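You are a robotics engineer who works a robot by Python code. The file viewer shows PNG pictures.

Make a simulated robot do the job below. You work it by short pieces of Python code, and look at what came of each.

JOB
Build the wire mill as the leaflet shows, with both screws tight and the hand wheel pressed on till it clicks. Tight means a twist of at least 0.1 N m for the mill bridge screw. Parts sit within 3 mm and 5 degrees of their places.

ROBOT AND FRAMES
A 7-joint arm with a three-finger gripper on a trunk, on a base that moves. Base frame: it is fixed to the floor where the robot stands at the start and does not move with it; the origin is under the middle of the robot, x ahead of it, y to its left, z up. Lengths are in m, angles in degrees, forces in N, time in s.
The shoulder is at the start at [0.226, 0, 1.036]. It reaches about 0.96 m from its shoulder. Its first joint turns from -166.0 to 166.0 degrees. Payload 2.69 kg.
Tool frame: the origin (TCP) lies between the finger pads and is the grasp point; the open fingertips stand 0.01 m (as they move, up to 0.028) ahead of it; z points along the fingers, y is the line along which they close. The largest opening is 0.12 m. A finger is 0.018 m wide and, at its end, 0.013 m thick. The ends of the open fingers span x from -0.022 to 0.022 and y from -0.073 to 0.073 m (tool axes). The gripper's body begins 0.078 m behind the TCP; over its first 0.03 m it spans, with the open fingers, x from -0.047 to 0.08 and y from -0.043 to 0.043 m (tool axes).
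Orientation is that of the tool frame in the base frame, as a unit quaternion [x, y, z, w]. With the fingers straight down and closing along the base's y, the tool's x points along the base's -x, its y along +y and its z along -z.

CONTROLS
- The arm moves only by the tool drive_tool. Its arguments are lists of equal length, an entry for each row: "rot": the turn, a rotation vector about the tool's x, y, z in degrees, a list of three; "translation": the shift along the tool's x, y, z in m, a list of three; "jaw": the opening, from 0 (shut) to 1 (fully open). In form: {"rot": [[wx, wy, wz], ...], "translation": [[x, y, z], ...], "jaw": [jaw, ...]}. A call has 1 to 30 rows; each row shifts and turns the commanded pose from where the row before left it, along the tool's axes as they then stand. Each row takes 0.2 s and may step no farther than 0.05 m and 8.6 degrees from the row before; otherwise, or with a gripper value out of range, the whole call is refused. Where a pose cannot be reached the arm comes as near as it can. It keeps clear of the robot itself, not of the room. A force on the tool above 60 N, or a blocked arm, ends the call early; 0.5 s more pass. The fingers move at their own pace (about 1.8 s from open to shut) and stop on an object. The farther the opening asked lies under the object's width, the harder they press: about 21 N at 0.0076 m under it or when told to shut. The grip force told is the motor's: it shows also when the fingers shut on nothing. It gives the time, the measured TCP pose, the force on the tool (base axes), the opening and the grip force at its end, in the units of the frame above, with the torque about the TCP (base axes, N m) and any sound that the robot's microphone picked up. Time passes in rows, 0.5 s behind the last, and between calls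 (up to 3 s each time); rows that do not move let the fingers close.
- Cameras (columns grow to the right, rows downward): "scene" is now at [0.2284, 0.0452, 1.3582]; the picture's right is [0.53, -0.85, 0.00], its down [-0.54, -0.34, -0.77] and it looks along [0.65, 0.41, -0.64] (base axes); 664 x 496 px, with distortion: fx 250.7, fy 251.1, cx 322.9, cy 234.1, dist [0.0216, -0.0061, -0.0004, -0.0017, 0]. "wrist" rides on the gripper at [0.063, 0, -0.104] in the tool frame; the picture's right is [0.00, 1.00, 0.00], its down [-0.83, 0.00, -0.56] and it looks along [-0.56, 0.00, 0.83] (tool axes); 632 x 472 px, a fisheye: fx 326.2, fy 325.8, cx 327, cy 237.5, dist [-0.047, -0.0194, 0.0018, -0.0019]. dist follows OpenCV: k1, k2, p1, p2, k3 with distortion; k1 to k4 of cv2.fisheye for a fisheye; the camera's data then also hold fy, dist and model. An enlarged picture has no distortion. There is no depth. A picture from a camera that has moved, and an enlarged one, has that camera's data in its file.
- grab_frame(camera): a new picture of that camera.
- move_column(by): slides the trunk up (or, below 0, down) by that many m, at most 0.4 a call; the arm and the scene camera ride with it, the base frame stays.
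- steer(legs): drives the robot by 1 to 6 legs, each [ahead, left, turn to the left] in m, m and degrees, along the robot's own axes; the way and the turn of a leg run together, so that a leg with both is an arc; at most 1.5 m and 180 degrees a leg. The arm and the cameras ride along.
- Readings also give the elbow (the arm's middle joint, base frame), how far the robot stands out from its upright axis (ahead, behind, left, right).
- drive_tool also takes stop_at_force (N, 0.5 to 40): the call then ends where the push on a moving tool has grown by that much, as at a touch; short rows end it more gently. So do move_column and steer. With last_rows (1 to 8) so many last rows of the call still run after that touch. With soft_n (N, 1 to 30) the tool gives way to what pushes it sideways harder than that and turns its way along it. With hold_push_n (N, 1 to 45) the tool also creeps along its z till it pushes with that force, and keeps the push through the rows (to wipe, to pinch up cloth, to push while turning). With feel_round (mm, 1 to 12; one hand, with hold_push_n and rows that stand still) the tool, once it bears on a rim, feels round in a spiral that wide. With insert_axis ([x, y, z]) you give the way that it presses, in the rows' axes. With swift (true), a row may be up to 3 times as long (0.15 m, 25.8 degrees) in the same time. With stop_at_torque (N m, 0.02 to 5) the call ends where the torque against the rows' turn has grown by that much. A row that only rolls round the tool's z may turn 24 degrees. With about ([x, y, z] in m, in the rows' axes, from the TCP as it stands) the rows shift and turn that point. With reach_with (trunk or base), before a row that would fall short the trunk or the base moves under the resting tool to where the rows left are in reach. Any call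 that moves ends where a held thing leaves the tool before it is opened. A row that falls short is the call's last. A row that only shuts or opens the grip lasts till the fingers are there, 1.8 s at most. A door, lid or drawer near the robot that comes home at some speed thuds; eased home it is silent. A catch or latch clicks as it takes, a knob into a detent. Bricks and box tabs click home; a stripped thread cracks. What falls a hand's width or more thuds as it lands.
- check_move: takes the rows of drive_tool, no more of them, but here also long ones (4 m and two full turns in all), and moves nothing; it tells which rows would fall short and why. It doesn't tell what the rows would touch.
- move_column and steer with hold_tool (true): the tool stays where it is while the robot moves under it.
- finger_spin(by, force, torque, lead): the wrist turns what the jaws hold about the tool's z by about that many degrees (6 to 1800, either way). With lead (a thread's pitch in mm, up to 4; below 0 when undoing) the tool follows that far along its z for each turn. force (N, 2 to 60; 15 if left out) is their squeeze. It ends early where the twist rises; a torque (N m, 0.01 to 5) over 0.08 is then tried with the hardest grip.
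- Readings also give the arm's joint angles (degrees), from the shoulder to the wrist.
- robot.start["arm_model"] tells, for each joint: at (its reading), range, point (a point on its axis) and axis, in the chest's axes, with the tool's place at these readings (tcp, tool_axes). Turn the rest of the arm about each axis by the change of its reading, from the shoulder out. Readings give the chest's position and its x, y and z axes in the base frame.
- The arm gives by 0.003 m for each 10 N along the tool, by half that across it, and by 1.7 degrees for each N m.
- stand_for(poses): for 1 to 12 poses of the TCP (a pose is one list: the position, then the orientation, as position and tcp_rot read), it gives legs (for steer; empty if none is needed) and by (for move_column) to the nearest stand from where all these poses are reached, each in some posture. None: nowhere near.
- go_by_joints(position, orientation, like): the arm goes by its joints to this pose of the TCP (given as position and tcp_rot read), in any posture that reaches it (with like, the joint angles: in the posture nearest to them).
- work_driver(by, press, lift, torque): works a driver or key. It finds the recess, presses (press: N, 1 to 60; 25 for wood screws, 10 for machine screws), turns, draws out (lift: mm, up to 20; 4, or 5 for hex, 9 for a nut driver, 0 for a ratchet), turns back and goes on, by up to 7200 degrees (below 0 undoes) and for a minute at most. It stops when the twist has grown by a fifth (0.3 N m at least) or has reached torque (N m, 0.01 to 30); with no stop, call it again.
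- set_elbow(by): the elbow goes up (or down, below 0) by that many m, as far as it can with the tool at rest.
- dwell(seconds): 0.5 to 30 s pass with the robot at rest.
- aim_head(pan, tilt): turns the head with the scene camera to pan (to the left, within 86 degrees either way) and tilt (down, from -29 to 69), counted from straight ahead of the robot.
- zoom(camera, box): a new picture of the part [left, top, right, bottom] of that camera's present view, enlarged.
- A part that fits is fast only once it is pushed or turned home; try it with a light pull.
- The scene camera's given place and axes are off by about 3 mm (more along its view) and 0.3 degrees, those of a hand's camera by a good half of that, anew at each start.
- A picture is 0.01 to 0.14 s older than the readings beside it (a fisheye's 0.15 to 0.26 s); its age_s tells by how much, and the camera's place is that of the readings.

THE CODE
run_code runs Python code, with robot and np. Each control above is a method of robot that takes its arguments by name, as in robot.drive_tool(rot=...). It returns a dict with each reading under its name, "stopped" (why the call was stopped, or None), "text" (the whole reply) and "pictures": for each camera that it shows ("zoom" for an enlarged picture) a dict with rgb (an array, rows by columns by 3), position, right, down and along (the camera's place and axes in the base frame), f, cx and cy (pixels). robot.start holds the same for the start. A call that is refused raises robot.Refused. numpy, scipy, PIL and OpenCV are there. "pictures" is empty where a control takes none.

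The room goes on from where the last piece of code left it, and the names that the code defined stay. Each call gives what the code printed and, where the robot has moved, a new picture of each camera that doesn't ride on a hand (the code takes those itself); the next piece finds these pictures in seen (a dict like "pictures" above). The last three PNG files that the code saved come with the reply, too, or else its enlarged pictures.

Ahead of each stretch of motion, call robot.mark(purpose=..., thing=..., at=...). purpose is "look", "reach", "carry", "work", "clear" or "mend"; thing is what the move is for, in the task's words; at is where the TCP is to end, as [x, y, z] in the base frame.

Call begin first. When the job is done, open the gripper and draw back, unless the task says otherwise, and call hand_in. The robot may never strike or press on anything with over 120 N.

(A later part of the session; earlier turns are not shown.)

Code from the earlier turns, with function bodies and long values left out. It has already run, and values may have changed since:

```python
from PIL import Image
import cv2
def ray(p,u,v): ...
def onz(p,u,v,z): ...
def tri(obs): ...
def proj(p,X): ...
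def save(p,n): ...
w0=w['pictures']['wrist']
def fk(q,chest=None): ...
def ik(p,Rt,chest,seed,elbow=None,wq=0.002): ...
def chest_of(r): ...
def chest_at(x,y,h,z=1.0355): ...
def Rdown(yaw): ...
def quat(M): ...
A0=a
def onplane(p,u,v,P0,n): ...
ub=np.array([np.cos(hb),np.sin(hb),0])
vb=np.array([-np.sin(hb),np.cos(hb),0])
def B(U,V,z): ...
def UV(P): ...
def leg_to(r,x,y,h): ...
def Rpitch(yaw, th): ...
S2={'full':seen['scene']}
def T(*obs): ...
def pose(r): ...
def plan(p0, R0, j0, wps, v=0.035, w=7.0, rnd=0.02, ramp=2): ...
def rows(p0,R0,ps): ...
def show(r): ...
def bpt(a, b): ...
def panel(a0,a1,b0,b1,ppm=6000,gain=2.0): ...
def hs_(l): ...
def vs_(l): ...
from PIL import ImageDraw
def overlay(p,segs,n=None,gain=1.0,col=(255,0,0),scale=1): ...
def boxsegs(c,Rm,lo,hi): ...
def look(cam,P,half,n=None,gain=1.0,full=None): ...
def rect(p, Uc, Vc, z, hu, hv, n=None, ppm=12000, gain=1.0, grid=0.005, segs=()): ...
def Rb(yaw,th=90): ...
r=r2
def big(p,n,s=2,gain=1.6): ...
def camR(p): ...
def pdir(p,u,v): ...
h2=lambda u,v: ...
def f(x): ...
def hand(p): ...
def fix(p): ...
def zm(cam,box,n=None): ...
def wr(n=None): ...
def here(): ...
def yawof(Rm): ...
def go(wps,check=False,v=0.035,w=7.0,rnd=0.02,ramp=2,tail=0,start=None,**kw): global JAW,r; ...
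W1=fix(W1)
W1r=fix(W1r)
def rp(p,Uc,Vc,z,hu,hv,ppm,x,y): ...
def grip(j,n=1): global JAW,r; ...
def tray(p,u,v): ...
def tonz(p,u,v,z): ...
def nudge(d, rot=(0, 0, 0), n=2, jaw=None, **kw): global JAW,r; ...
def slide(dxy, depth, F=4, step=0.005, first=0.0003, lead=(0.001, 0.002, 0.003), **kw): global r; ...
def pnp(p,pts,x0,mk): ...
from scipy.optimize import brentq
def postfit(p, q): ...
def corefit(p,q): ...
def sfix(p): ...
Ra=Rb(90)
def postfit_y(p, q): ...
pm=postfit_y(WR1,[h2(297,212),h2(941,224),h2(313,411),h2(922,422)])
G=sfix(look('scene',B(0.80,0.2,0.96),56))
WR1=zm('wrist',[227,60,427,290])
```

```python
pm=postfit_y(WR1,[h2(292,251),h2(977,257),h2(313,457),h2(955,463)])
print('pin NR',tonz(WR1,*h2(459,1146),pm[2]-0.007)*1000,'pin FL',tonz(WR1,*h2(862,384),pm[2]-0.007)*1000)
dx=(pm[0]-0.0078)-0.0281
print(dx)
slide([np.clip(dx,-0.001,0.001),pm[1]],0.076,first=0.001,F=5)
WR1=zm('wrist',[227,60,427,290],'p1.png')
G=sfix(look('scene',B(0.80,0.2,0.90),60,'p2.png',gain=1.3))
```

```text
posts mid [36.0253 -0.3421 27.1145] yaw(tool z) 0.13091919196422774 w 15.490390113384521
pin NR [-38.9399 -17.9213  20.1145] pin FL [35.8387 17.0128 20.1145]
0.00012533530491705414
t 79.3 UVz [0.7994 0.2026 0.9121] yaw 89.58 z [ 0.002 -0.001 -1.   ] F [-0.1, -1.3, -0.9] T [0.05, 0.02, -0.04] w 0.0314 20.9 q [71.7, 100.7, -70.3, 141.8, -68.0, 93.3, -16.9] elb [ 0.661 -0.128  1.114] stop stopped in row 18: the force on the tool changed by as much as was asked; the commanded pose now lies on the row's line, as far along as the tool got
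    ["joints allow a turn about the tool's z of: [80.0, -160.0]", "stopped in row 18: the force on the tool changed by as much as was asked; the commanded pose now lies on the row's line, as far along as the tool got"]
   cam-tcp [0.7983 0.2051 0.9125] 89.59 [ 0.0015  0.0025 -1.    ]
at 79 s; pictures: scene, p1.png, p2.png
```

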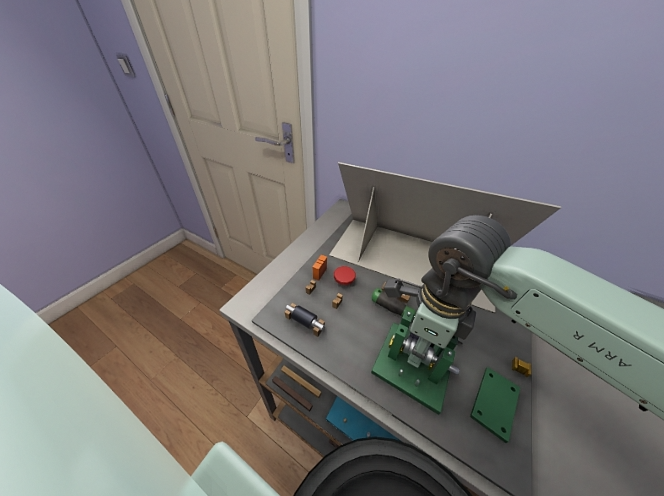

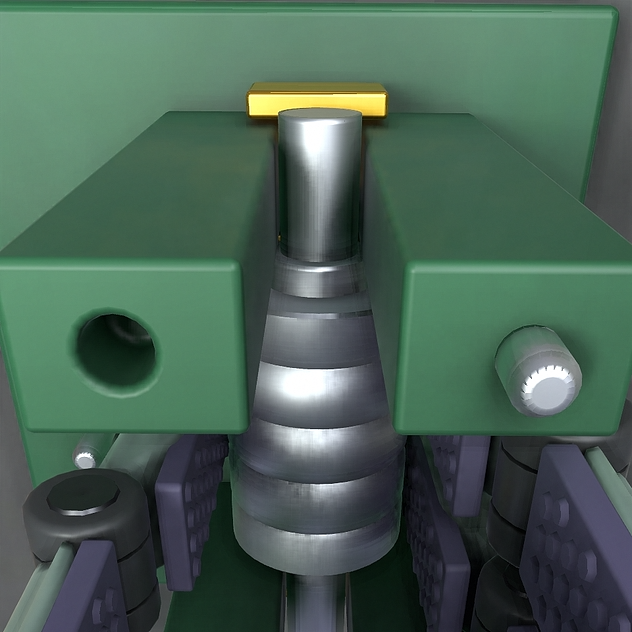

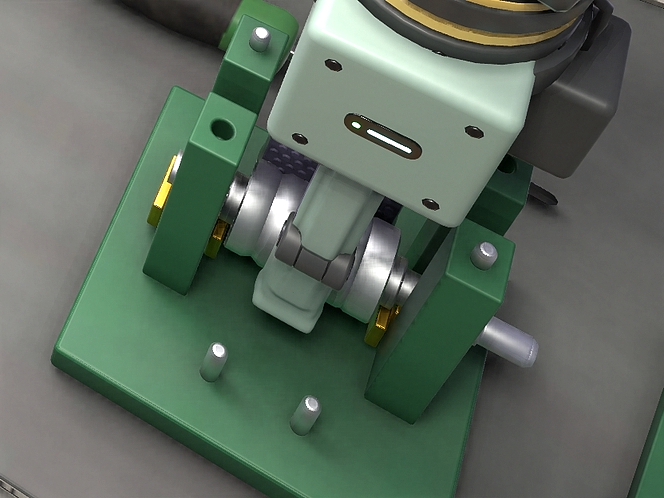

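```python
t,Rm=here();u_=UV(t)
robot.mark(purpose='clear',thing='grooved roller',at=B(u_[0],u_[1],1.0).tolist())
grip(0.35)
robot.mark(purpose='reach',thing='black roller',at=B(0.7557,0.4338,0.888).tolist())
Ra=Rb(90)
wps=[(B(u_[0],u_[1],1.01),Rm,0.35),(B(0.78,0.30,1.015),Ra,0.36),(B(0.758,0.42,0.98),Ra,0.36),(B(0.7557,0.4338,0.925),Ra,0.36)]
go(wps,v=0.035,w=8,rnd=0.008)
W2=wr()
W2k=look('wrist',B(0.7557,0.4338,0.872),125,full=W2)
rect(W2k,0.7557,0.434,0.8705,0.03,0.065,'p2.png',ppm=9000)
```

```text
t 80.1 UVz [0.7994 0.2027 0.9121] yaw 89.58 z [ 0.001  0.002 -1.   ] F [-0.6, -0.3, -0.8] T [0.0, -0.01, -0.01] w 0.042 0.0 q [71.6, 100.7, -70.3, 141.8, -68.0, 93.3, -17.0] elb [ 0.661 -0.128  1.114] stop None
    ['mean force: [0.13, -0.01, -0.58]', "joints allow a turn about the tool's z of: [80.0, -160.0]"]
t 83.2 UVz [0.7568 0.4323 0.9235] yaw 89.99 z [-0.001 -0.007 -1.   ] F [0.0, 1.0, -0.6] T [-0.04, 0.01, 0.01] w 0.0431 0.0 q [24.9, 108.1, -75.7, 131.4, -67.0, 88.6, 18.6] elb [0.842 0.081 1.156] stop None
    ["joints allow a turn about the tool's z of: [160.0, -200.0]"]
   cam-tcp [0.7567 0.433  0.9221] err mm [ 0.9825 -0.7513 -2.9366] rot err [-0.33  0.13 -0.01]
at 83 s; pictures: scene, p2.png
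```

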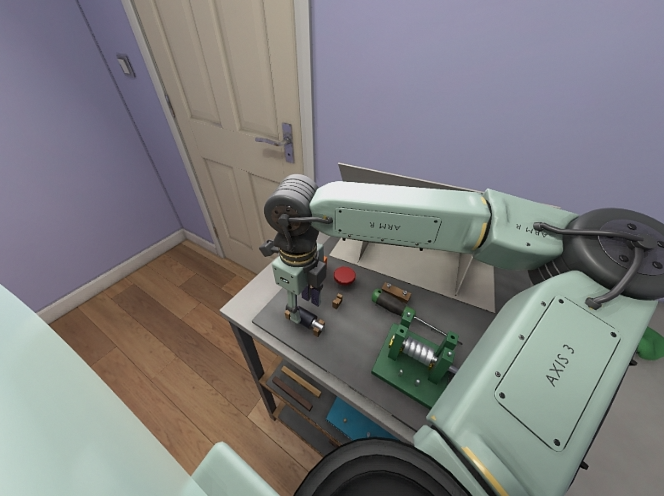

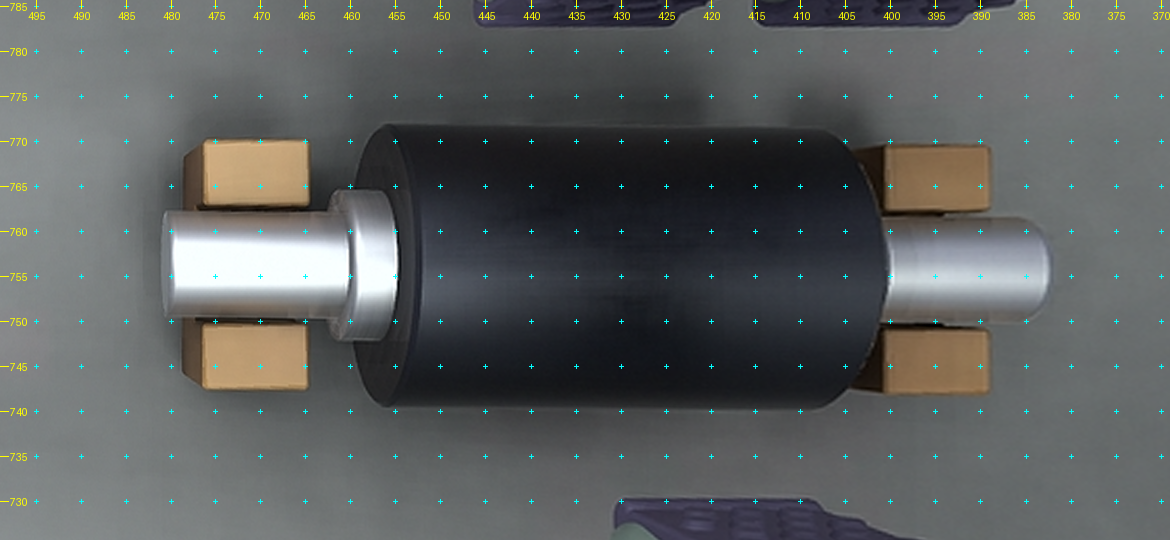

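```python
Ra=Rb(89.55)
go([(B(0.756,0.4323,0.905),Ra,0.36),(B(0.756,0.4323,0.8875),Ra,0.36)],v=0.012,rnd=0.003,ramp=1,stop_at_force=6)
if not r['stopped']:
    grip(0.0)
    t,Rm=here();u_=UV(t)
    robot.mark(purpose='carry',thing='black roller',at=B(0.7988,0.2025,0.9435).tolist())
    go([(B(u_[0],u_[1],0.94),Rm,0),(B(0.765,0.40,1.005),Ra,0),(B(0.797,0.22,1.012),Ra,0),(B(0.7985,0.2025,1.003),Ra,0),(B(0.7985,0.2025,0.988),Ra,0)],v=0.025,w=6,rnd=0.01,ramp=3)
    WR1=zm('wrist',[227,60,427,290]);big(WR1,'p1.png',gain=1.0)
```

```text
t 84.9 UVz [0.7553 0.4323 0.8884] yaw 89.42 z [ 0.006 -0.002 -1.   ] F [1.0, -0.5, 0.3] T [0.01, 0.02, 0.03] w 0.0431 0.2 q [24.5, 106.5, -80.6, 133.9, -72.0, 85.4, 20.5] elb [0.846 0.081 1.144] stop None
    ["joints allow a turn about the tool's z of: [160.0, -190.0]"]
   cam-tcp [0.755  0.4327 0.8887] err mm [-0.9798  0.4263  1.1515] rot err [-0.15 -0.26 -0.11]
t 85.7 UVz [0.7567 0.4332 0.889 ] yaw 89.42 z [ 0.007 -0.001 -1.   ] F [0.0, 0.4, 0.2] T [0.04, 0.02, 0.03] w 0.0319 21.2 q [24.4, 106.5, -80.6, 133.8, -72.0, 85.4, 20.5] elb [0.846 0.081 1.144] stop None
    ['mean force: [-0.04, 0.22, -0.16]', "joints allow a turn about the tool's z of: [160.0, -190.0]"]
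t 89.6 UVz [0.8006 0.1994 0.9888] yaw 89.58 z [ 0.  0. -1.] F [0.2, 0.4, -2.5] T [-0.01, 0.02, 0.03] w 0.0319 20.6 q [71.7, 105.4, -59.1, 135.1, -56.9, 99.3, -19.0] elb [ 0.654 -0.123  1.146] stop None
    ["joints allow a turn about the tool's z of: [40.0, -160.0]"]
   cam-tcp [0.8003 0.2019 0.9881] err mm [ 1.7636 -0.5583  0.1432] rot err [-0.02  0.08 -0.08]
at 90 s; pictures: scene, p1.png
```

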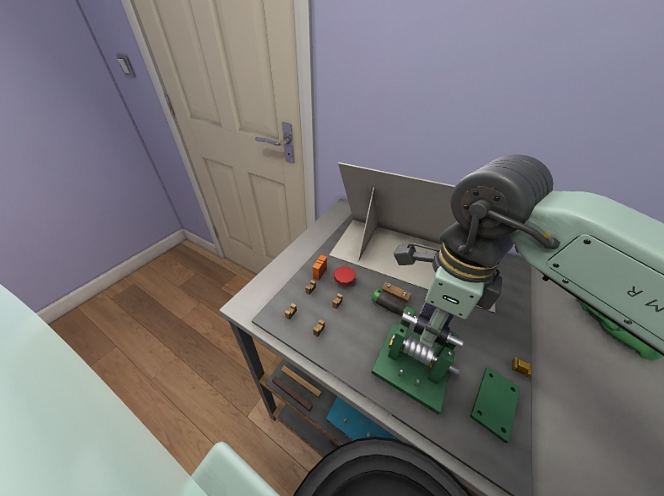

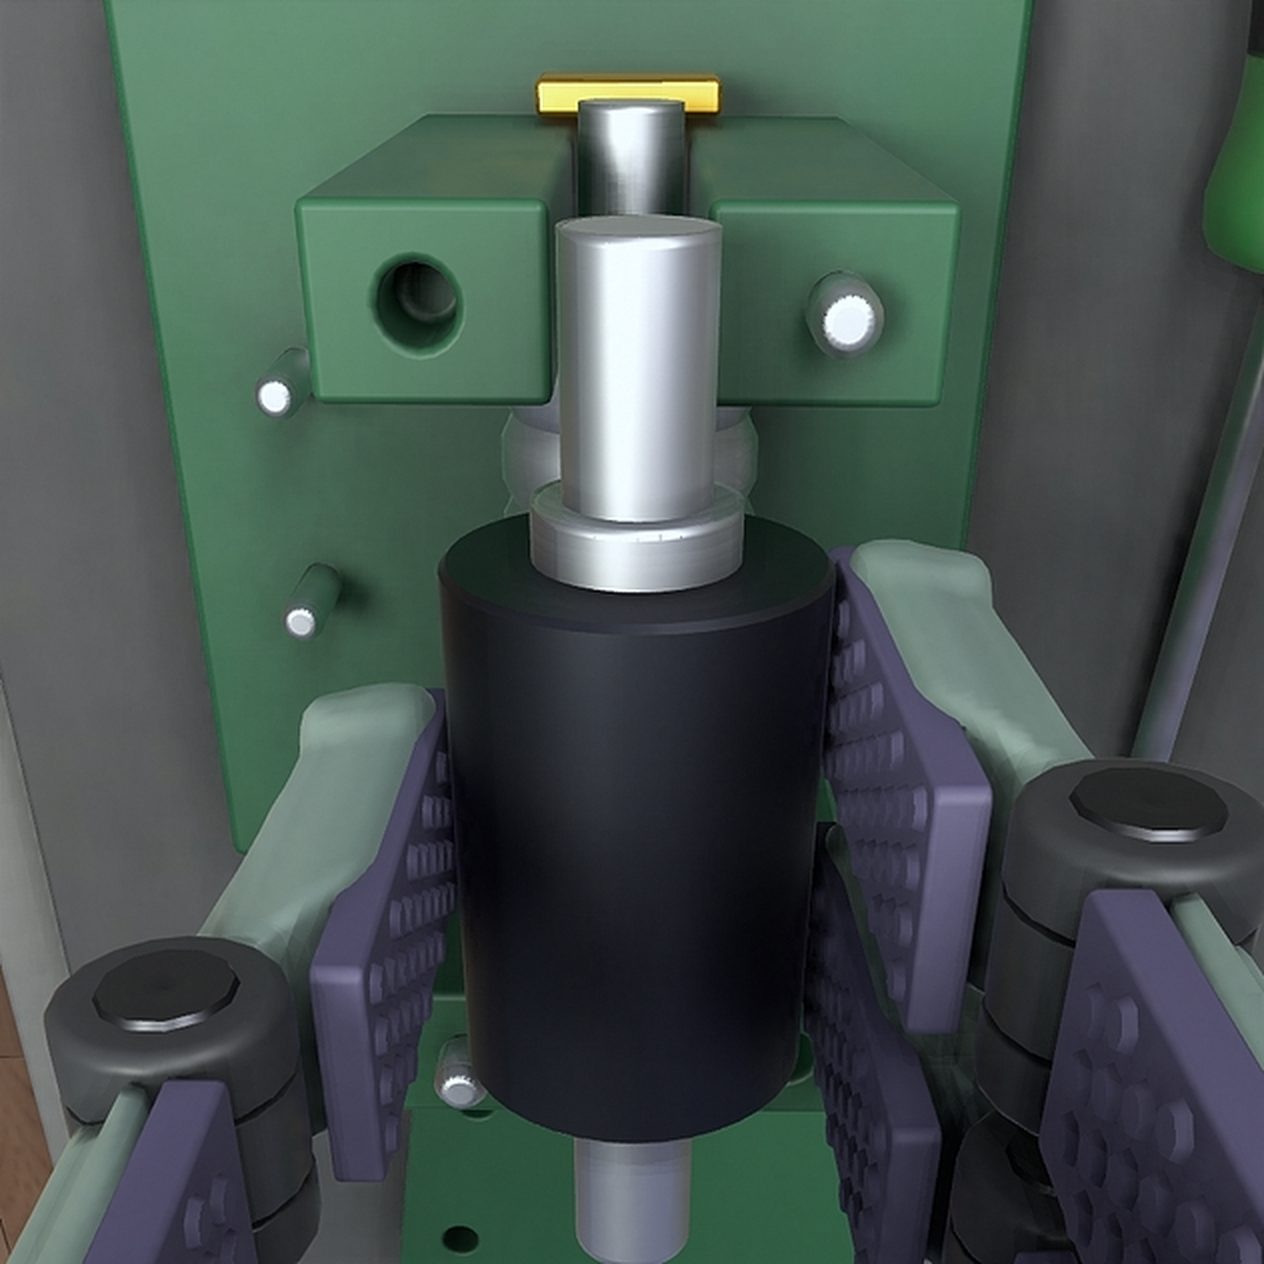

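```python
pm=postfit_y(WR1,[h2(294,198),h2(962,202),h2(313,403),h2(942,407)])
print('pin NR',tonz(WR1,*h2(459,1090),pm[2]-0.007)*1000,'pin FL',tonz(WR1,*h2(848,322),pm[2]-0.007)*1000)
dx=(pm[0]-0.0078)-0.0280
print(dx,pm[1])
nudge([dx,pm[1]+0.0001,0.005],n=2,stop_at_force=4)
slide([0,0],0.045,first=0.002,F=5,lead=(0.003,))
WR1=zm('wrist',[227,60,427,290],'p1.png')
G=sfix(look('scene',B(0.80,0.2,0.92),60,'p2.png',gain=1.3))
```

```text
posts mid [39.1357 -0.9023 32.6248] yaw(tool z) -0.029225890102033372 w 15.485674132072045
pin NR [-35.8752 -18.2663  25.6248] pin FL [39.2593 16.2932 25.6248]
0.003335682699614744 -0.0009022904564757912
t 90.4 UVz [0.7982 0.2047 0.983 ] yaw 89.58 z [ 0.  0. -1.] F [0.3, 0.9, -3.9] T [0.01, 0.03, 0.01] w 0.0319 20.9 q [71.3, 105.3, -59.8, 135.9, -57.4, 98.6, -18.3] elb [ 0.658 -0.121  1.148] stop None
    ["joints allow a turn about the tool's z of: [40.0, -160.0]"]
   cam-tcp [0.7988 0.2046 0.9827] 89.49 [-0.0016 -0.0007 -1.    ]
t 91.7 UVz [0.7978 0.2041 0.9782] yaw 89.58 z [ 0.  0. -1.] F [-0.6, -0.7, -3.6] T [-0.01, 0.01, 0.01] w 0.0319 20.5 q [71.4, 104.9, -60.4, 136.5, -58.0, 98.2, -18.1] elb [ 0.655 -0.121  1.144] stop stopped in row 4: the force on the tool changed by as much as was asked; the commanded pose now lies on the row's line, as far along as the tool got
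    ["joints allow a turn about the tool's z of: [40.0, -160.0]", "stopped in row 4: the force on the tool changed by as much as was asked; the commanded pose now lies on the row's line, as far along as the tool got"]
   cam-tcp [0.7979 0.2049 0.9771] 89.61 [-0.0017 -0.0003 -1.    ]
at 92 s; pictures: scene, p1.png, p2.png
```

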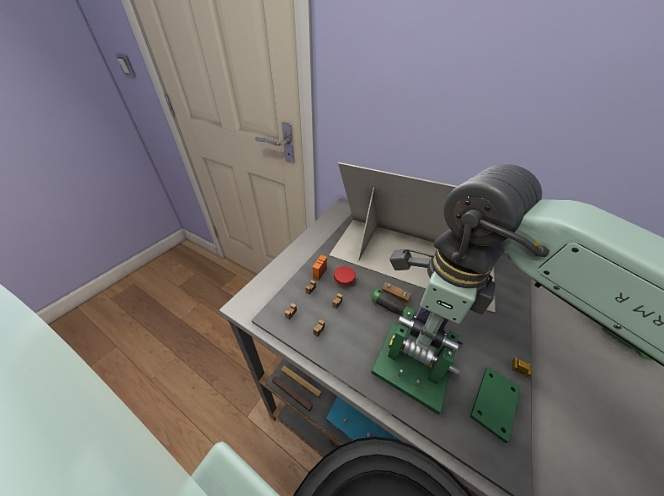

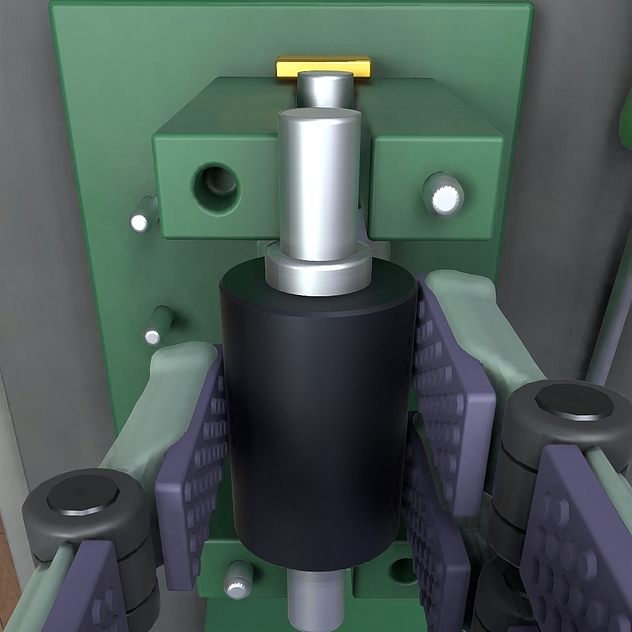

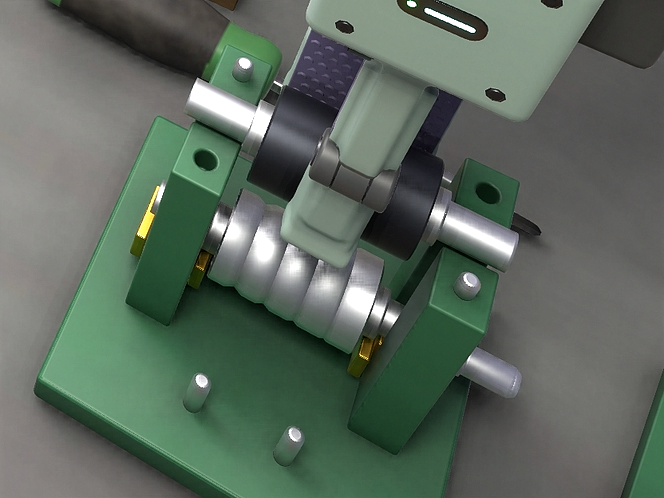

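```python
pm=postfit_y(WR1,[(152,134),(504.5,136.5),(163,238.5),(491,240)])
dx=(pm[0]-0.0078)-0.0280;print(dx)
slide([np.clip(dx,-0.001,0.001),pm[1]],0.038,first=0.0,F=5)
WR1=zm('wrist',[227,60,427,290],'p1.png')
G=sfix(look('scene',B(0.80,0.2,0.92),60,'p2.png',gain=1.3))
```

```text
posts mid [35.5095  1.3247 23.067 ] yaw(tool z) -0.04430060603918342 w 15.345587644195424
-0.0002905280939599457
t 94.3 UVz [0.7998 0.2022 0.9466] yaw 89.58 z [ 0.  0. -1.] F [-0.8, -0.3, -3.2] T [0.04, -0.01, 0.02] w 0.0319 20.8 q [71.6, 102.9, -65.0, 139.0, -62.5, 95.9, -17.8] elb [ 0.658 -0.126  1.13 ] stop stopped in row 11: the force on the tool changed by as much as was asked; the commanded pose now lies on the row's line, as far along as the tool got
    ["joints allow a turn about the tool's z of: [60.0, -160.0]", "stopped in row 11: the force on the tool changed by as much as was asked; the commanded pose now lies on the row's line, as far along as the tool got"]
   cam-tcp [0.7994 0.2025 0.9464] 89.49 [-0.0029  0.0003 -1.    ]
at 94 s; pictures: scene, p1.png, p2.png
```

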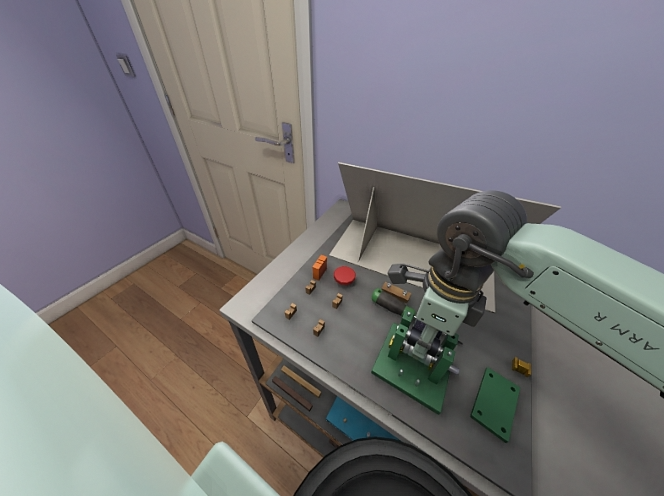

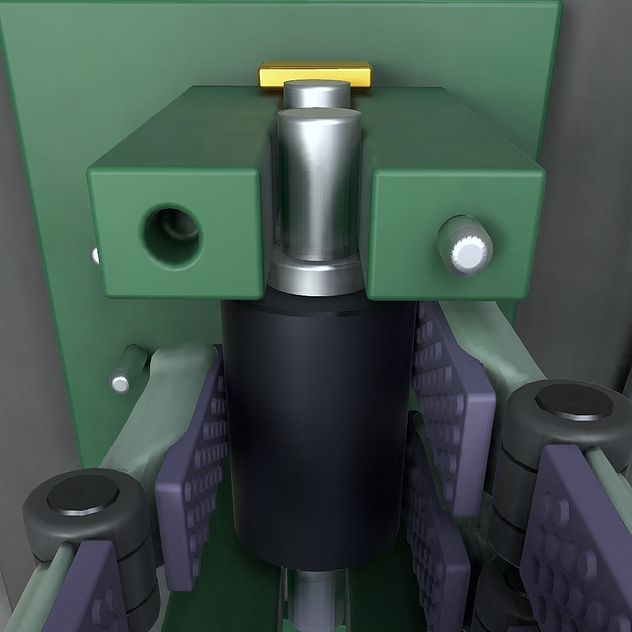

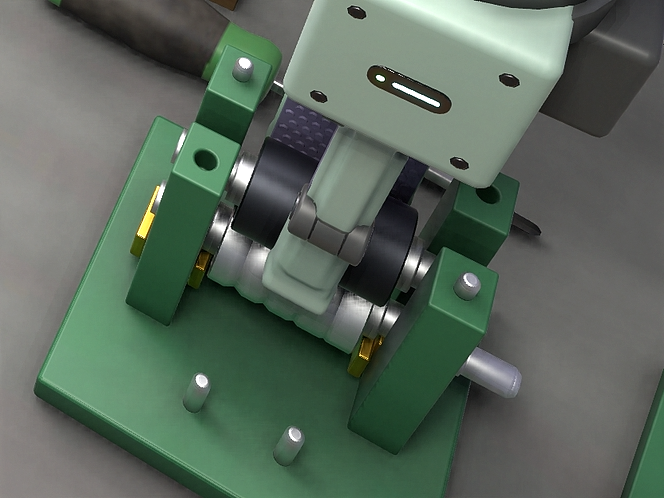

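```python
G=sfix(look('scene',B(0.889,0.03,0.865),56))
rect(G,0.89,0.03,0.873,0.025,0.03,'p1.png',ppm=12000,gain=1.3)
rect(W1r,0.89,0.03,0.873,0.025,0.03,'p2.png',ppm=12000,gain=1.3)
G=sfix(look('scene',B(0.80,0.06,0.865),70))
rect(G,0.805,0.065,0.863,0.065,0.06,'p3.png',ppm=7000,gain=1.3,grid=0.01)
```

```text
at 94 s; pictures: p1.png, p2.png, p3.png
```

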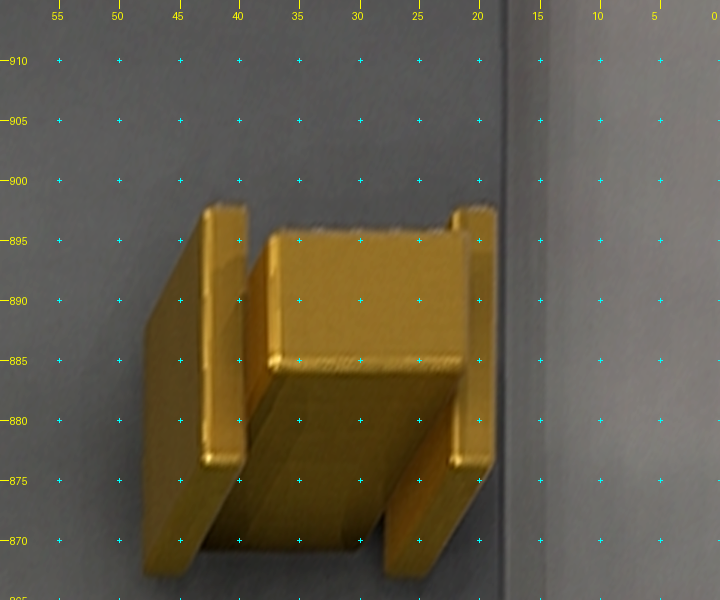

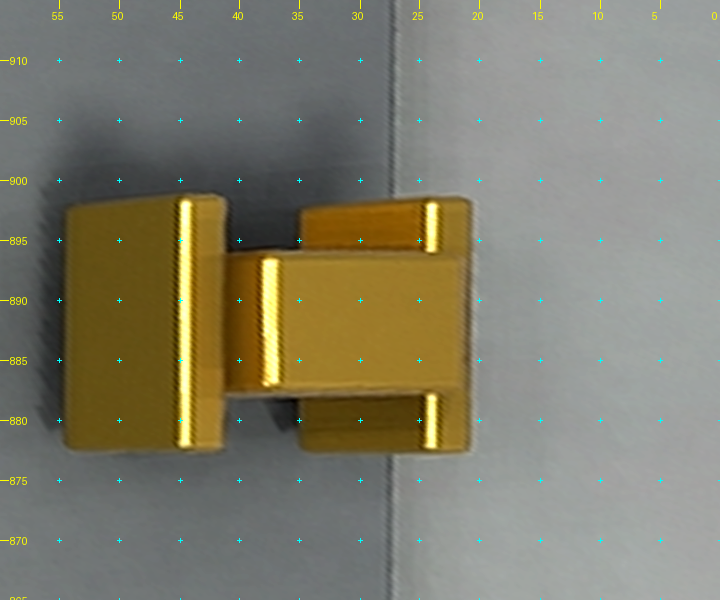

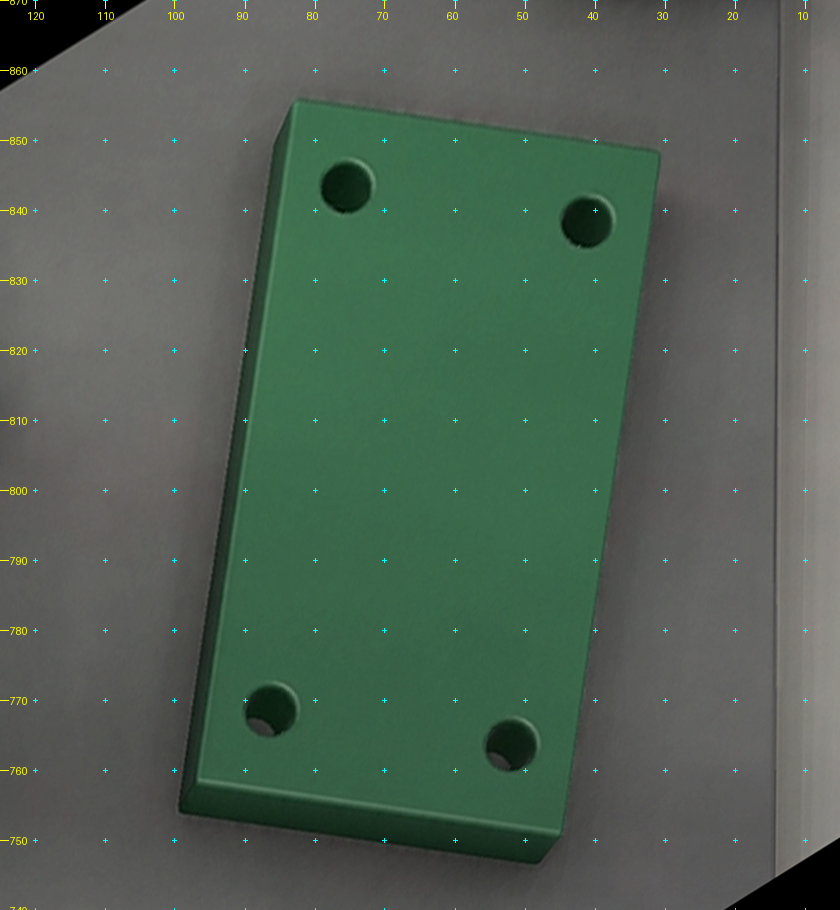

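```python
t,Rm=here();u_=UV(t)
robot.mark(purpose='clear',thing='black roller',at=B(u_[0],u_[1],1.0).tolist())
nudge([0,0,0.0008],n=1,jaw=0.35)
robot.mark(purpose='reach',thing='first upper bearing block',at=B(0.889,0.0295,0.8875).tolist())
Ra=Rb(0)
wps=[(B(u_[0],u_[1],1.01),Rm,0.35),(B(0.84,0.12,1.02),Rb(45),0.3),(B(0.885,0.04,0.98),Rb(5),0.28),(B(0.889,0.0295,0.92),Ra,0.28)]
go(wps,v=0.035,w=8,rnd=0.008)
W2=wr('p1.png')
W2k=look('wrist',B(0.889,0.0295,0.865),60,full=W2)
rect(W2k,0.889,0.0295,0.873,0.022,0.025,'p2.png',ppm=16000)
```

```text
t 94.9 UVz [0.7999 0.2021 0.9467] yaw 89.58 z [ 0.  0. -1.] F [0.4, -0.1, 0.2] T [-0.03, 0.01, 0.02] w 0.0415 0.0 q [71.6, 102.8, -65.0, 139.0, -62.6, 95.9, -17.8] elb [ 0.658 -0.126  1.13 ] stop None
    ["joints allow a turn about the tool's z of: [60.0, -160.0]"]
   cam-tcp [0.7996 0.2025 0.9465] 89.48 [-0.0029  0.0006 -1.    ]
t 98.7 UVz [0.8913 0.0311 0.9191] yaw -0.1 z [ 0.    -0.004 -1.   ] F [-0.3, -0.1, -0.3] T [-0.03, 0.0, -0.02] w 0.0334 0.0 q [86.3, 107.6, -80.8, 119.5, -70.4, 89.2, 34.5] elb [ 0.571 -0.144  1.149] stop None
    ["joints allow a turn about the tool's z of: [40.0, -210.0]"]
   cam-tcp [0.891  0.031  0.9186] err mm [ 1.9615  1.5487 -1.4403] rot err [-0.18 -0.01  0.03]
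at 99 s; pictures: scene, p1.png, p2.png
```

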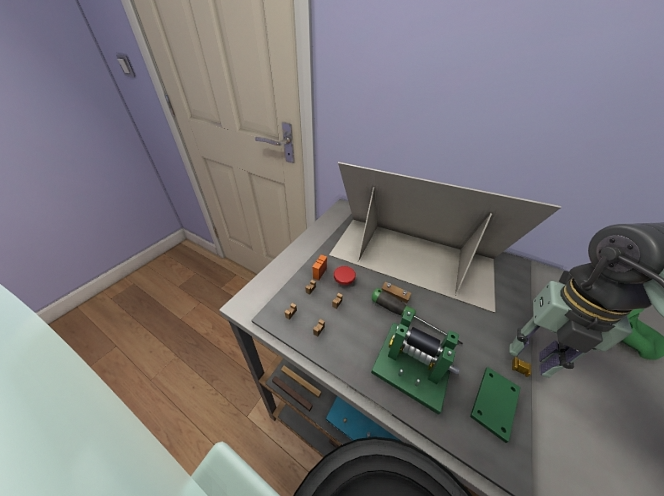

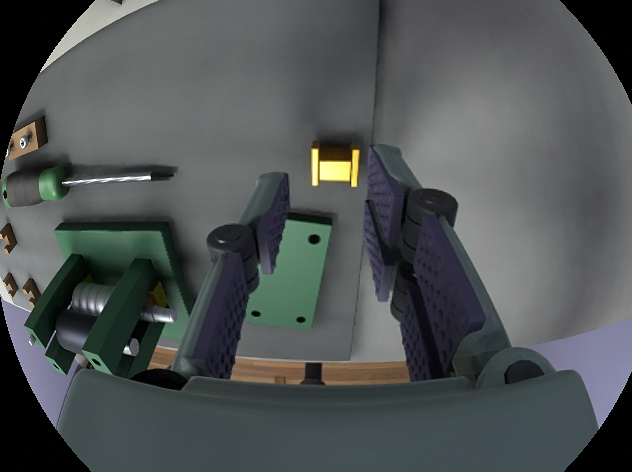

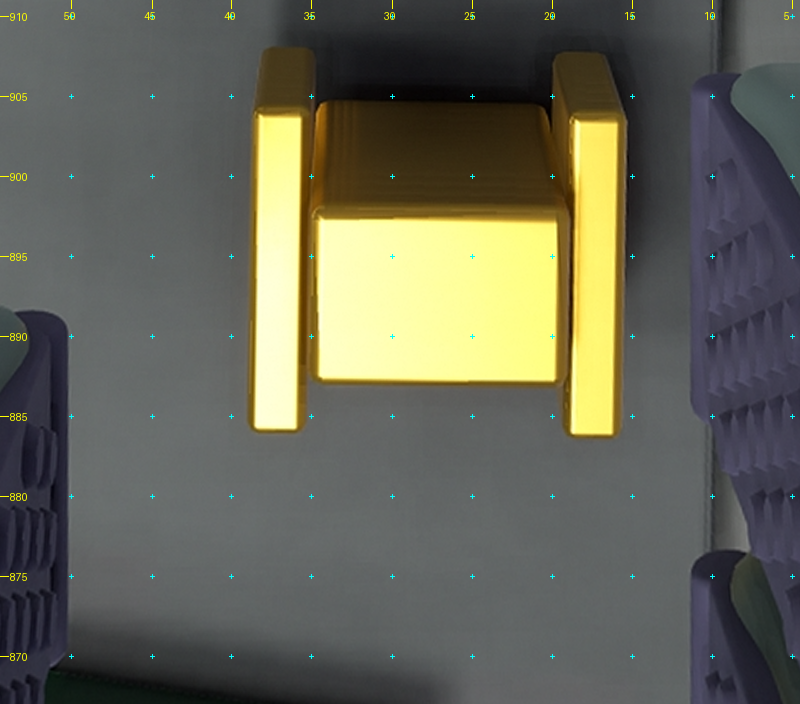

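```python
Ra=Rb(-0.6)
go([(B(0.8915,0.027,0.907),Ra,0.28),(B(0.8915,0.027,0.8858),Ra,0.28)],v=0.012,rnd=0.003,ramp=1,stop_at_force=6)
if not r['stopped']:
    grip(0.0)
    t,Rm=here();u_=UV(t)
    robot.mark(purpose='carry',thing='first upper bearing block',at=B(0.799,0.1643,0.971).tolist())
    Ra=Rb(-0.3)
    go([(B(u_[0],u_[1],0.94),Rm,0),(B(0.86,0.07,1.015),Ra,0),(B(0.803,0.157,1.02),Ra,0),(B(0.799,0.1643,1.01),Ra,0),(B(0.799,0.1643,0.997),Ra,0)],v=0.022,w=6,rnd=0.008,ramp=3)
    W4k=zm('wrist',[257,110,397,250]);big(W4k,'p1.png',gain=1.2)
```

```text
t 100.4 UVz [0.8921 0.0266 0.8878] yaw -0.44 z [ 0.002 -0.002 -1.   ] F [1.0, 0.2, 0.0] T [-0.01, -0.01, -0.03] w 0.0334 0.0 q [86.5, 105.6, -84.6, 120.7, -74.0, 86.7, 34.9] elb [ 0.574 -0.15   1.135] stop None
    ["joints allow a turn about the tool's z of: [70.0, -210.0]"]
   cam-tcp [0.8902 0.0254 0.8871] err mm [-1.2752 -1.5523  1.322 ] rot err [-0.27 -0.06  0.15]
t 101.1 UVz [0.8921 0.0266 0.8878] yaw -0.44 z [ 0.002 -0.002 -1.   ] F [0.4, 0.7, 0.6] T [-0.02, -0.01, 0.03] w 0.0253 20.8 q [86.5, 105.6, -84.6, 120.7, -74.0, 86.7, 34.9] elb [ 0.574 -0.15   1.135] stop None
    ['mean force: [-0.07, -0.18, 0.01]', "joints allow a turn about the tool's z of: [70.0, -210.0]"]
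t 104.8 UVz [0.799  0.1652 0.9988] yaw -0.44 z [ 0.003  0.01  -1.   ] F [0.2, 1.0, -1.3] T [0.03, -0.03, 0.02] w 0.0253 20.5 q [82.8, 111.6, -59.3, 134.1, -53.3, 94.4, 59.3] elb [ 0.588 -0.126  1.186] stop None
    ["joints allow a turn about the tool's z of: [10.0, -240.0]"]
   cam-tcp [0.7981 0.164  0.9984] err mm [-0.8785 -0.2959  1.4118] rot err [ 0.58 -0.11 -0.17]
at 105 s; pictures: scene, p1.png
```

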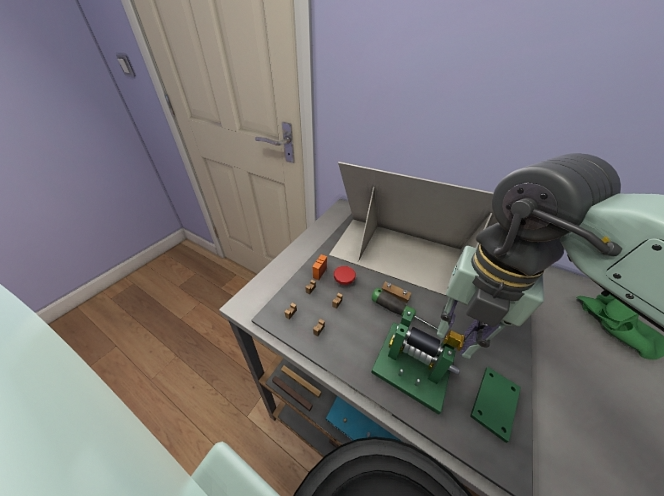

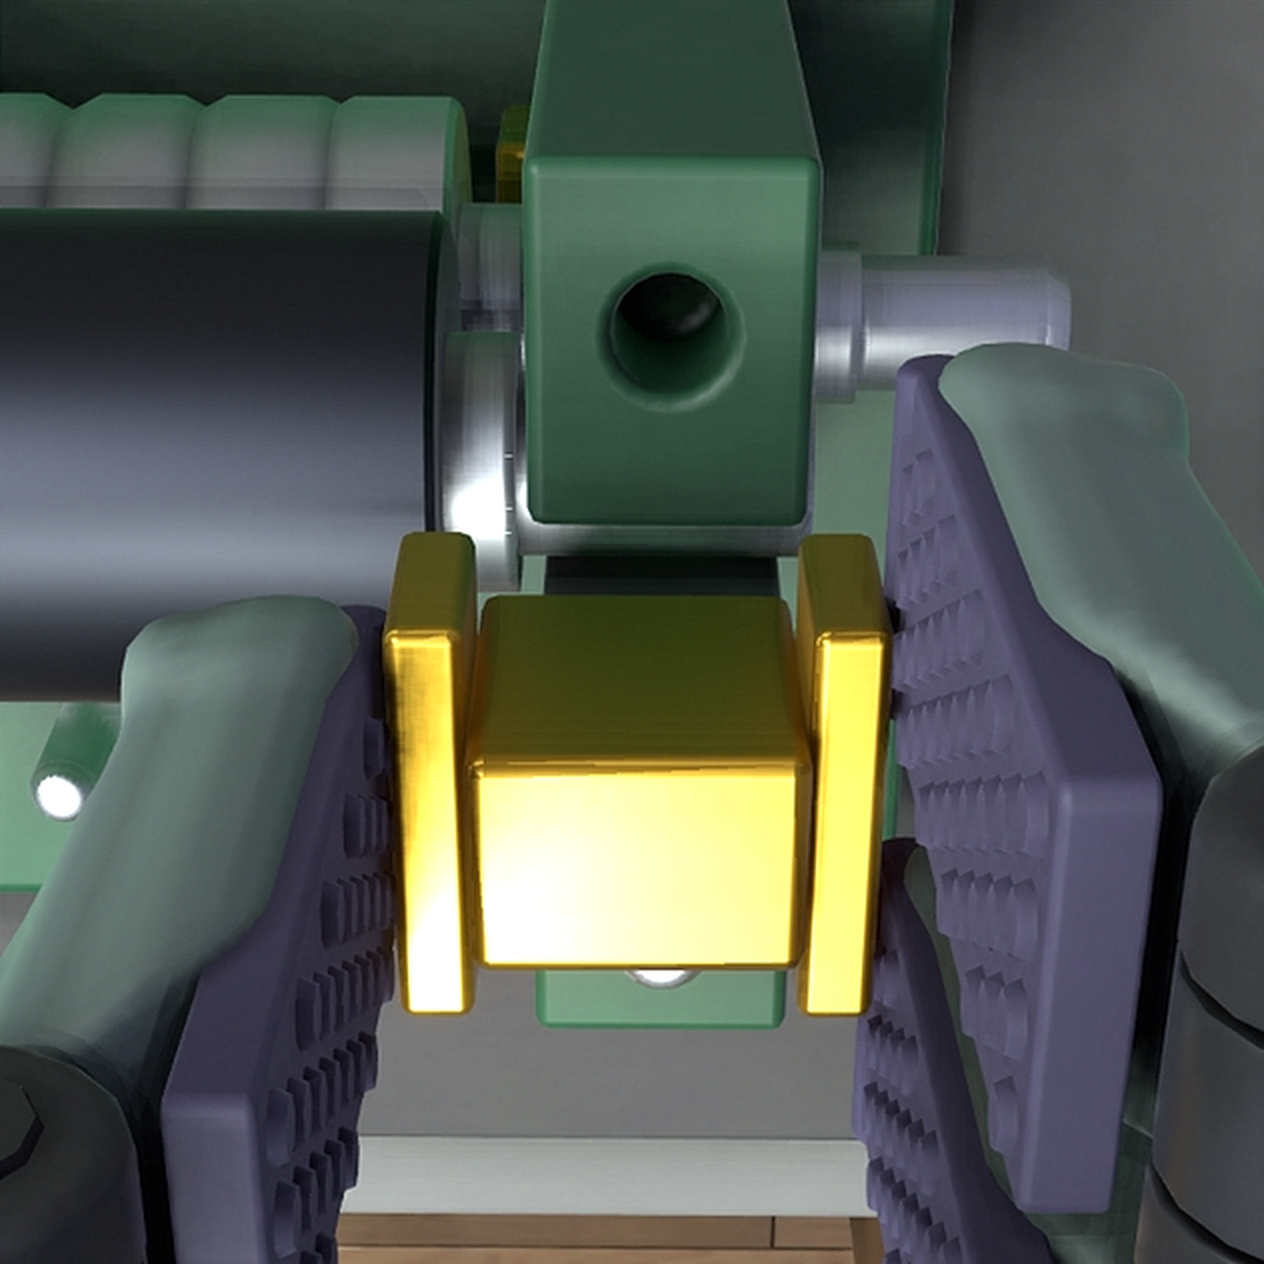

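```python
pm=postfit(W4k,[h2(523,155),h2(822,157),h2(537,1027),h2(785,1029)])
bm=corefit(W4k,[h2(385,629),h2(893,631),h2(867,1017),h2(402,1015)])
d=pm-bm;print(d)
nudge([d[0],d[1],pm[2]-(bm[2]+0.0165)-0.002],n=2,stop_at_force=4)
W4k=zm('wrist',[257,110,397,250]);big(W4k,'p1.png',gain=1.2)
```

```text
posts mid [ 0.2474  1.634  42.325 ] yaw -0.04036997392176926 w 15.584095514101419
flange top mid [ 0.2912 -0.0818 17.2088] len 21.381359401823723
[-0.      0.0017  0.0251]
t 105.6 UVz [0.7994 0.1628 0.9912] yaw -0.44 z [ 0.003  0.01  -1.   ] F [1.2, 0.3, -1.1] T [-0.03, 0.02, -0.02] w 0.0253 21.3 q [83.1, 111.0, -60.3, 134.8, -54.3, 93.8, 59.2] elb [ 0.589 -0.129  1.179] stop None
    ["joints allow a turn about the tool's z of: [10.0, -240.0]"]
   cam-tcp [0.7985 0.1639 0.9899] -0.37 [ 0.0021  0.0104 -0.9999]
at 106 s; pictures: scene, p1.png
```

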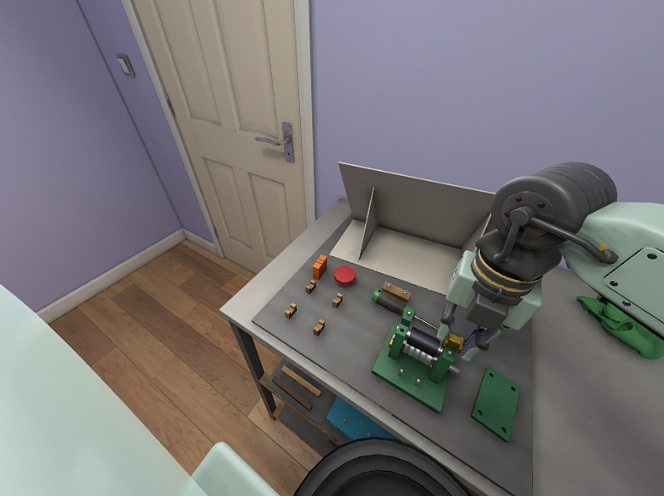

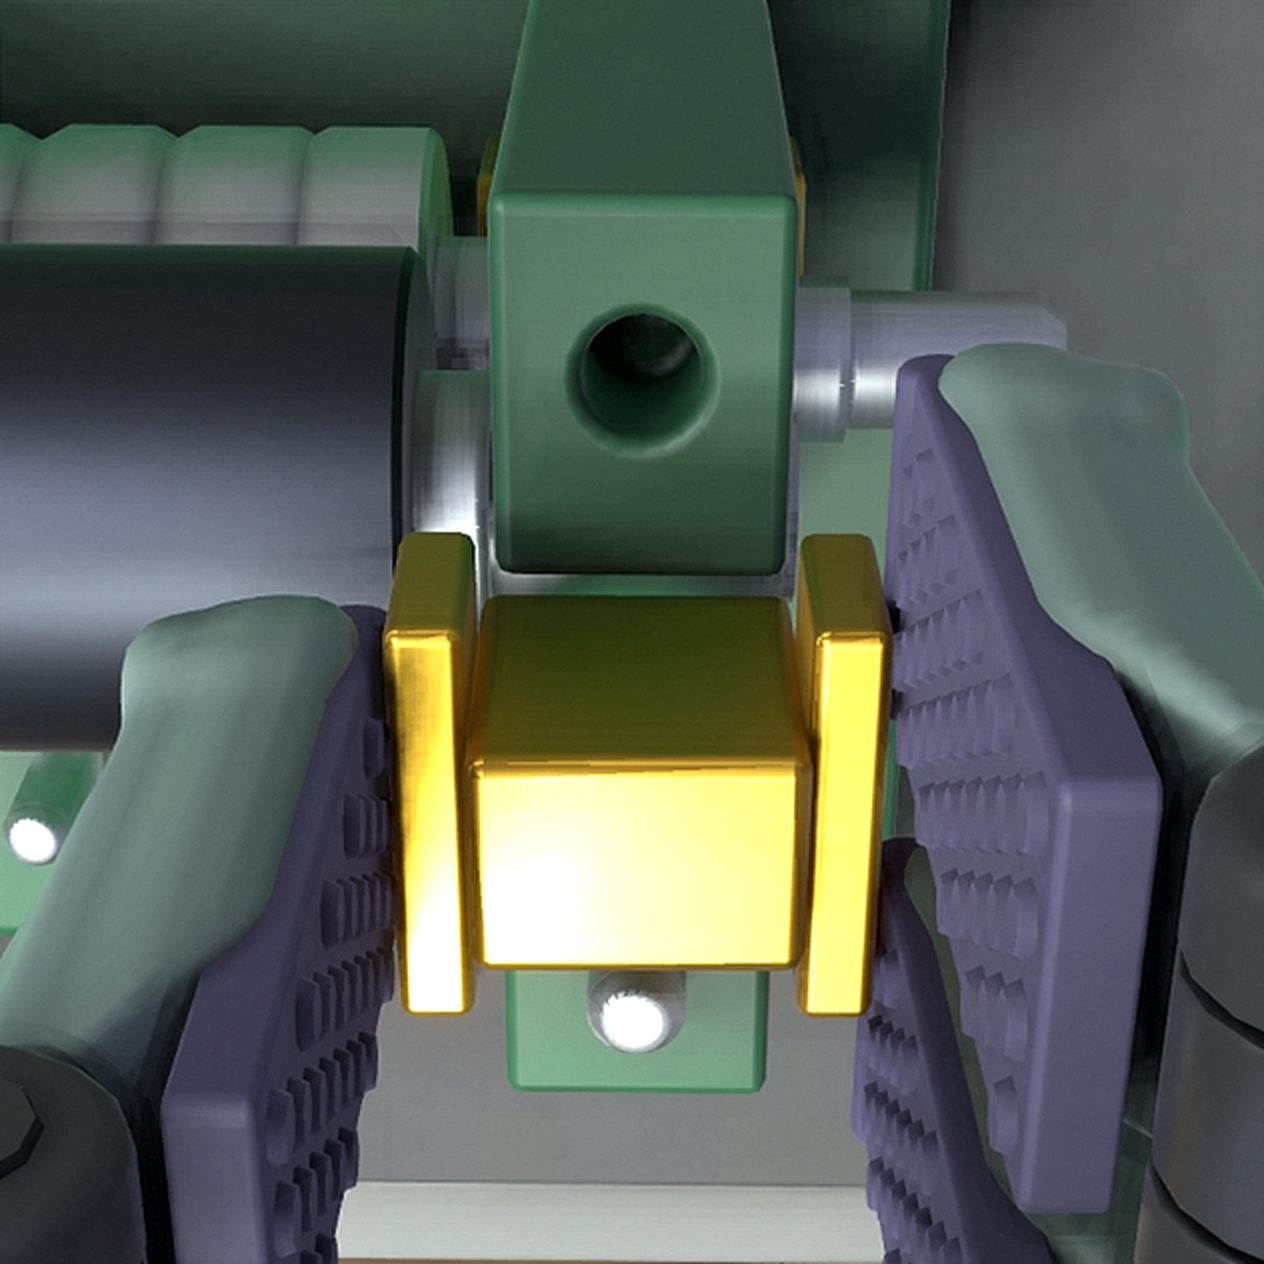

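```python
pm=postfit(W4k,[h2(488,191),h2(798,193),h2(507,1091),h2(766,1093)])
d=pm-bm;print(d)
slide([np.clip(d[0],-.0006,.0006),np.clip(d[1],-.0005,.0005)],0.026,first=0.001,F=4,step=0.004)
W5k=zm('wrist',[257,110,397,250],'p1.png')
G=sfix(look('scene',B(0.80,0.17,0.94),56,'p2.png',gain=1.3))
```

```text
posts mid [ 0.3712  0.081  34.5991] yaw -0.05162715965140192 w 15.415131120673976
[0.0001 0.0002 0.0174]
t 108.1 UVz [0.7984 0.164  0.9695] yaw -0.44 z [ 0.003  0.01  -1.   ] F [-0.3, 0.2, 0.7] T [-0.02, -0.04, 0.0] w 0.0253 21.2 q [83.1, 110.0, -63.2, 136.9, -57.1, 91.7, 59.8] elb [ 0.589 -0.133  1.173] stop stopped in row 9: the force on the tool changed by as much as was asked; the commanded pose now lies on the row's line, as far along as the tool got
    ["joints allow a turn about the tool's z of: [10.0, -240.0]", "stopped in row 9: the force on the tool changed by as much as was asked; the commanded pose now lies on the row's line, as far along as the tool got"]
   cam-tcp [0.7995 0.1632 0.9697] -0.39 [ 0.0027  0.0101 -0.9999]
at 108 s; pictures: scene, p1.png, p2.png
```

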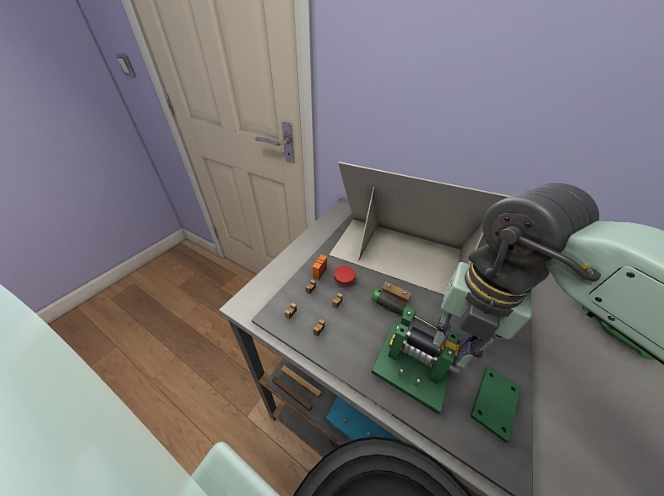

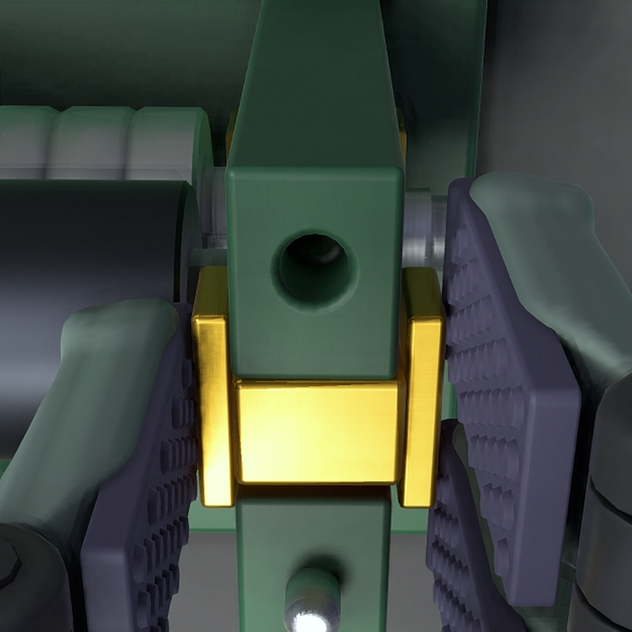

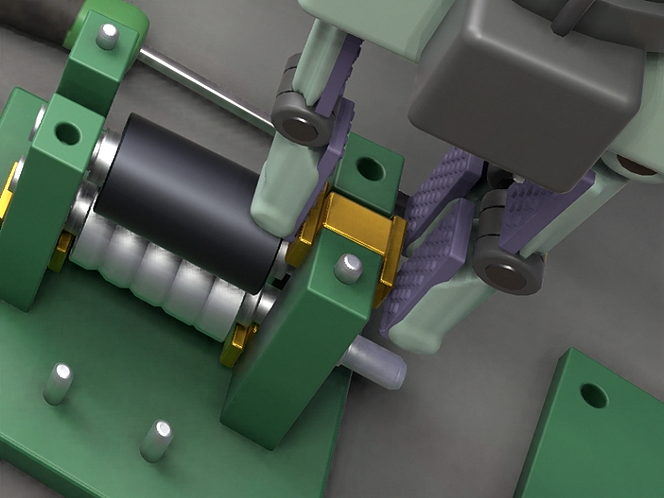

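```python
t,Rm=here();u_=UV(t)
robot.mark(purpose='clear',thing='first upper bearing block',at=B(u_[0],u_[1],1.03).tolist())
nudge([0,0,-0.0005],n=1,jaw=0.3)
def floormap(p,n,U0=-0.8,U1=1.4,V0=-0.4,V1=2.2,ppm=330):
    vv,uu=np.meshgrid(np.arange(V1,V0,-1/ppm),np.arange(U1,U0,-1/ppm))
    X=np.outer(uu.ravel(),ub)+np.outer(vv.ravel(),vb)
    m=proj(p,X).reshape(*uu.shape,2).astype(np.float32)
    c=(X-p['position']);ca=(c@p['along']/np.linalg.norm(c,axis=1)).reshape(uu.shape);m[ca<0.45]=-10
    im=Image.fromarray(cv2.remap(p['rgb'],m[...,0],m[...,1],cv2.INTER_LINEAR));d=ImageDraw.Draw(im)
    for U in np.arange(-0.8,U1,0.2):
        for V in np.arange(-0.4,V1,0.2):
            x,y=(V1-V)*ppm,(U1-U)*ppm;d.ellipse([x-1,y-1,x+1,y+1],fill=(0,255,255))
        d.text((2,(U1-U)*ppm-5),'%.1f'%U,fill=(255,255,0))
    for V in np.arange(-0.4,V1,0.2): d.text(((V1-V)*ppm-8,2),'%.1f'%V,fill=(255,255,0))
    im.save(n)
floormap(seen['scene'],'p1.png');floormap(w0,'p2.png');floormap(W1,'p3.png')
print('handle',T((A0,120,157),(S2['full'],283,141)),T((A0,68,160),(S2['full'],256,140)))
```

```text
t 108.7 UVz [0.7987 0.1621 0.97  ] yaw -0.44 z [ 0.003  0.01  -1.   ] F [-0.2, -0.1, -0.9] T [0.0, 0.0, 0.01] w 0.0356 0.1 q [83.1, 110.0, -63.1, 136.9, -56.9, 91.8, 59.7] elb [ 0.587 -0.133  1.171] stop None
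    ["joints allow a turn about the tool's z of: [10.0, -240.0]"]
   cam-tcp [0.7993 0.1631 0.9695] -0.47 [ 0.0034  0.0092 -1.    ]
handle (array([1.2155, 0.8341, 1.0416]), [0.0056, 0.0056]) (array([1.2091, 0.9699, 1.0226]), [0.0, 0.0])
at 109 s; pictures: scene, p1.png, p2.png, p3.png
```

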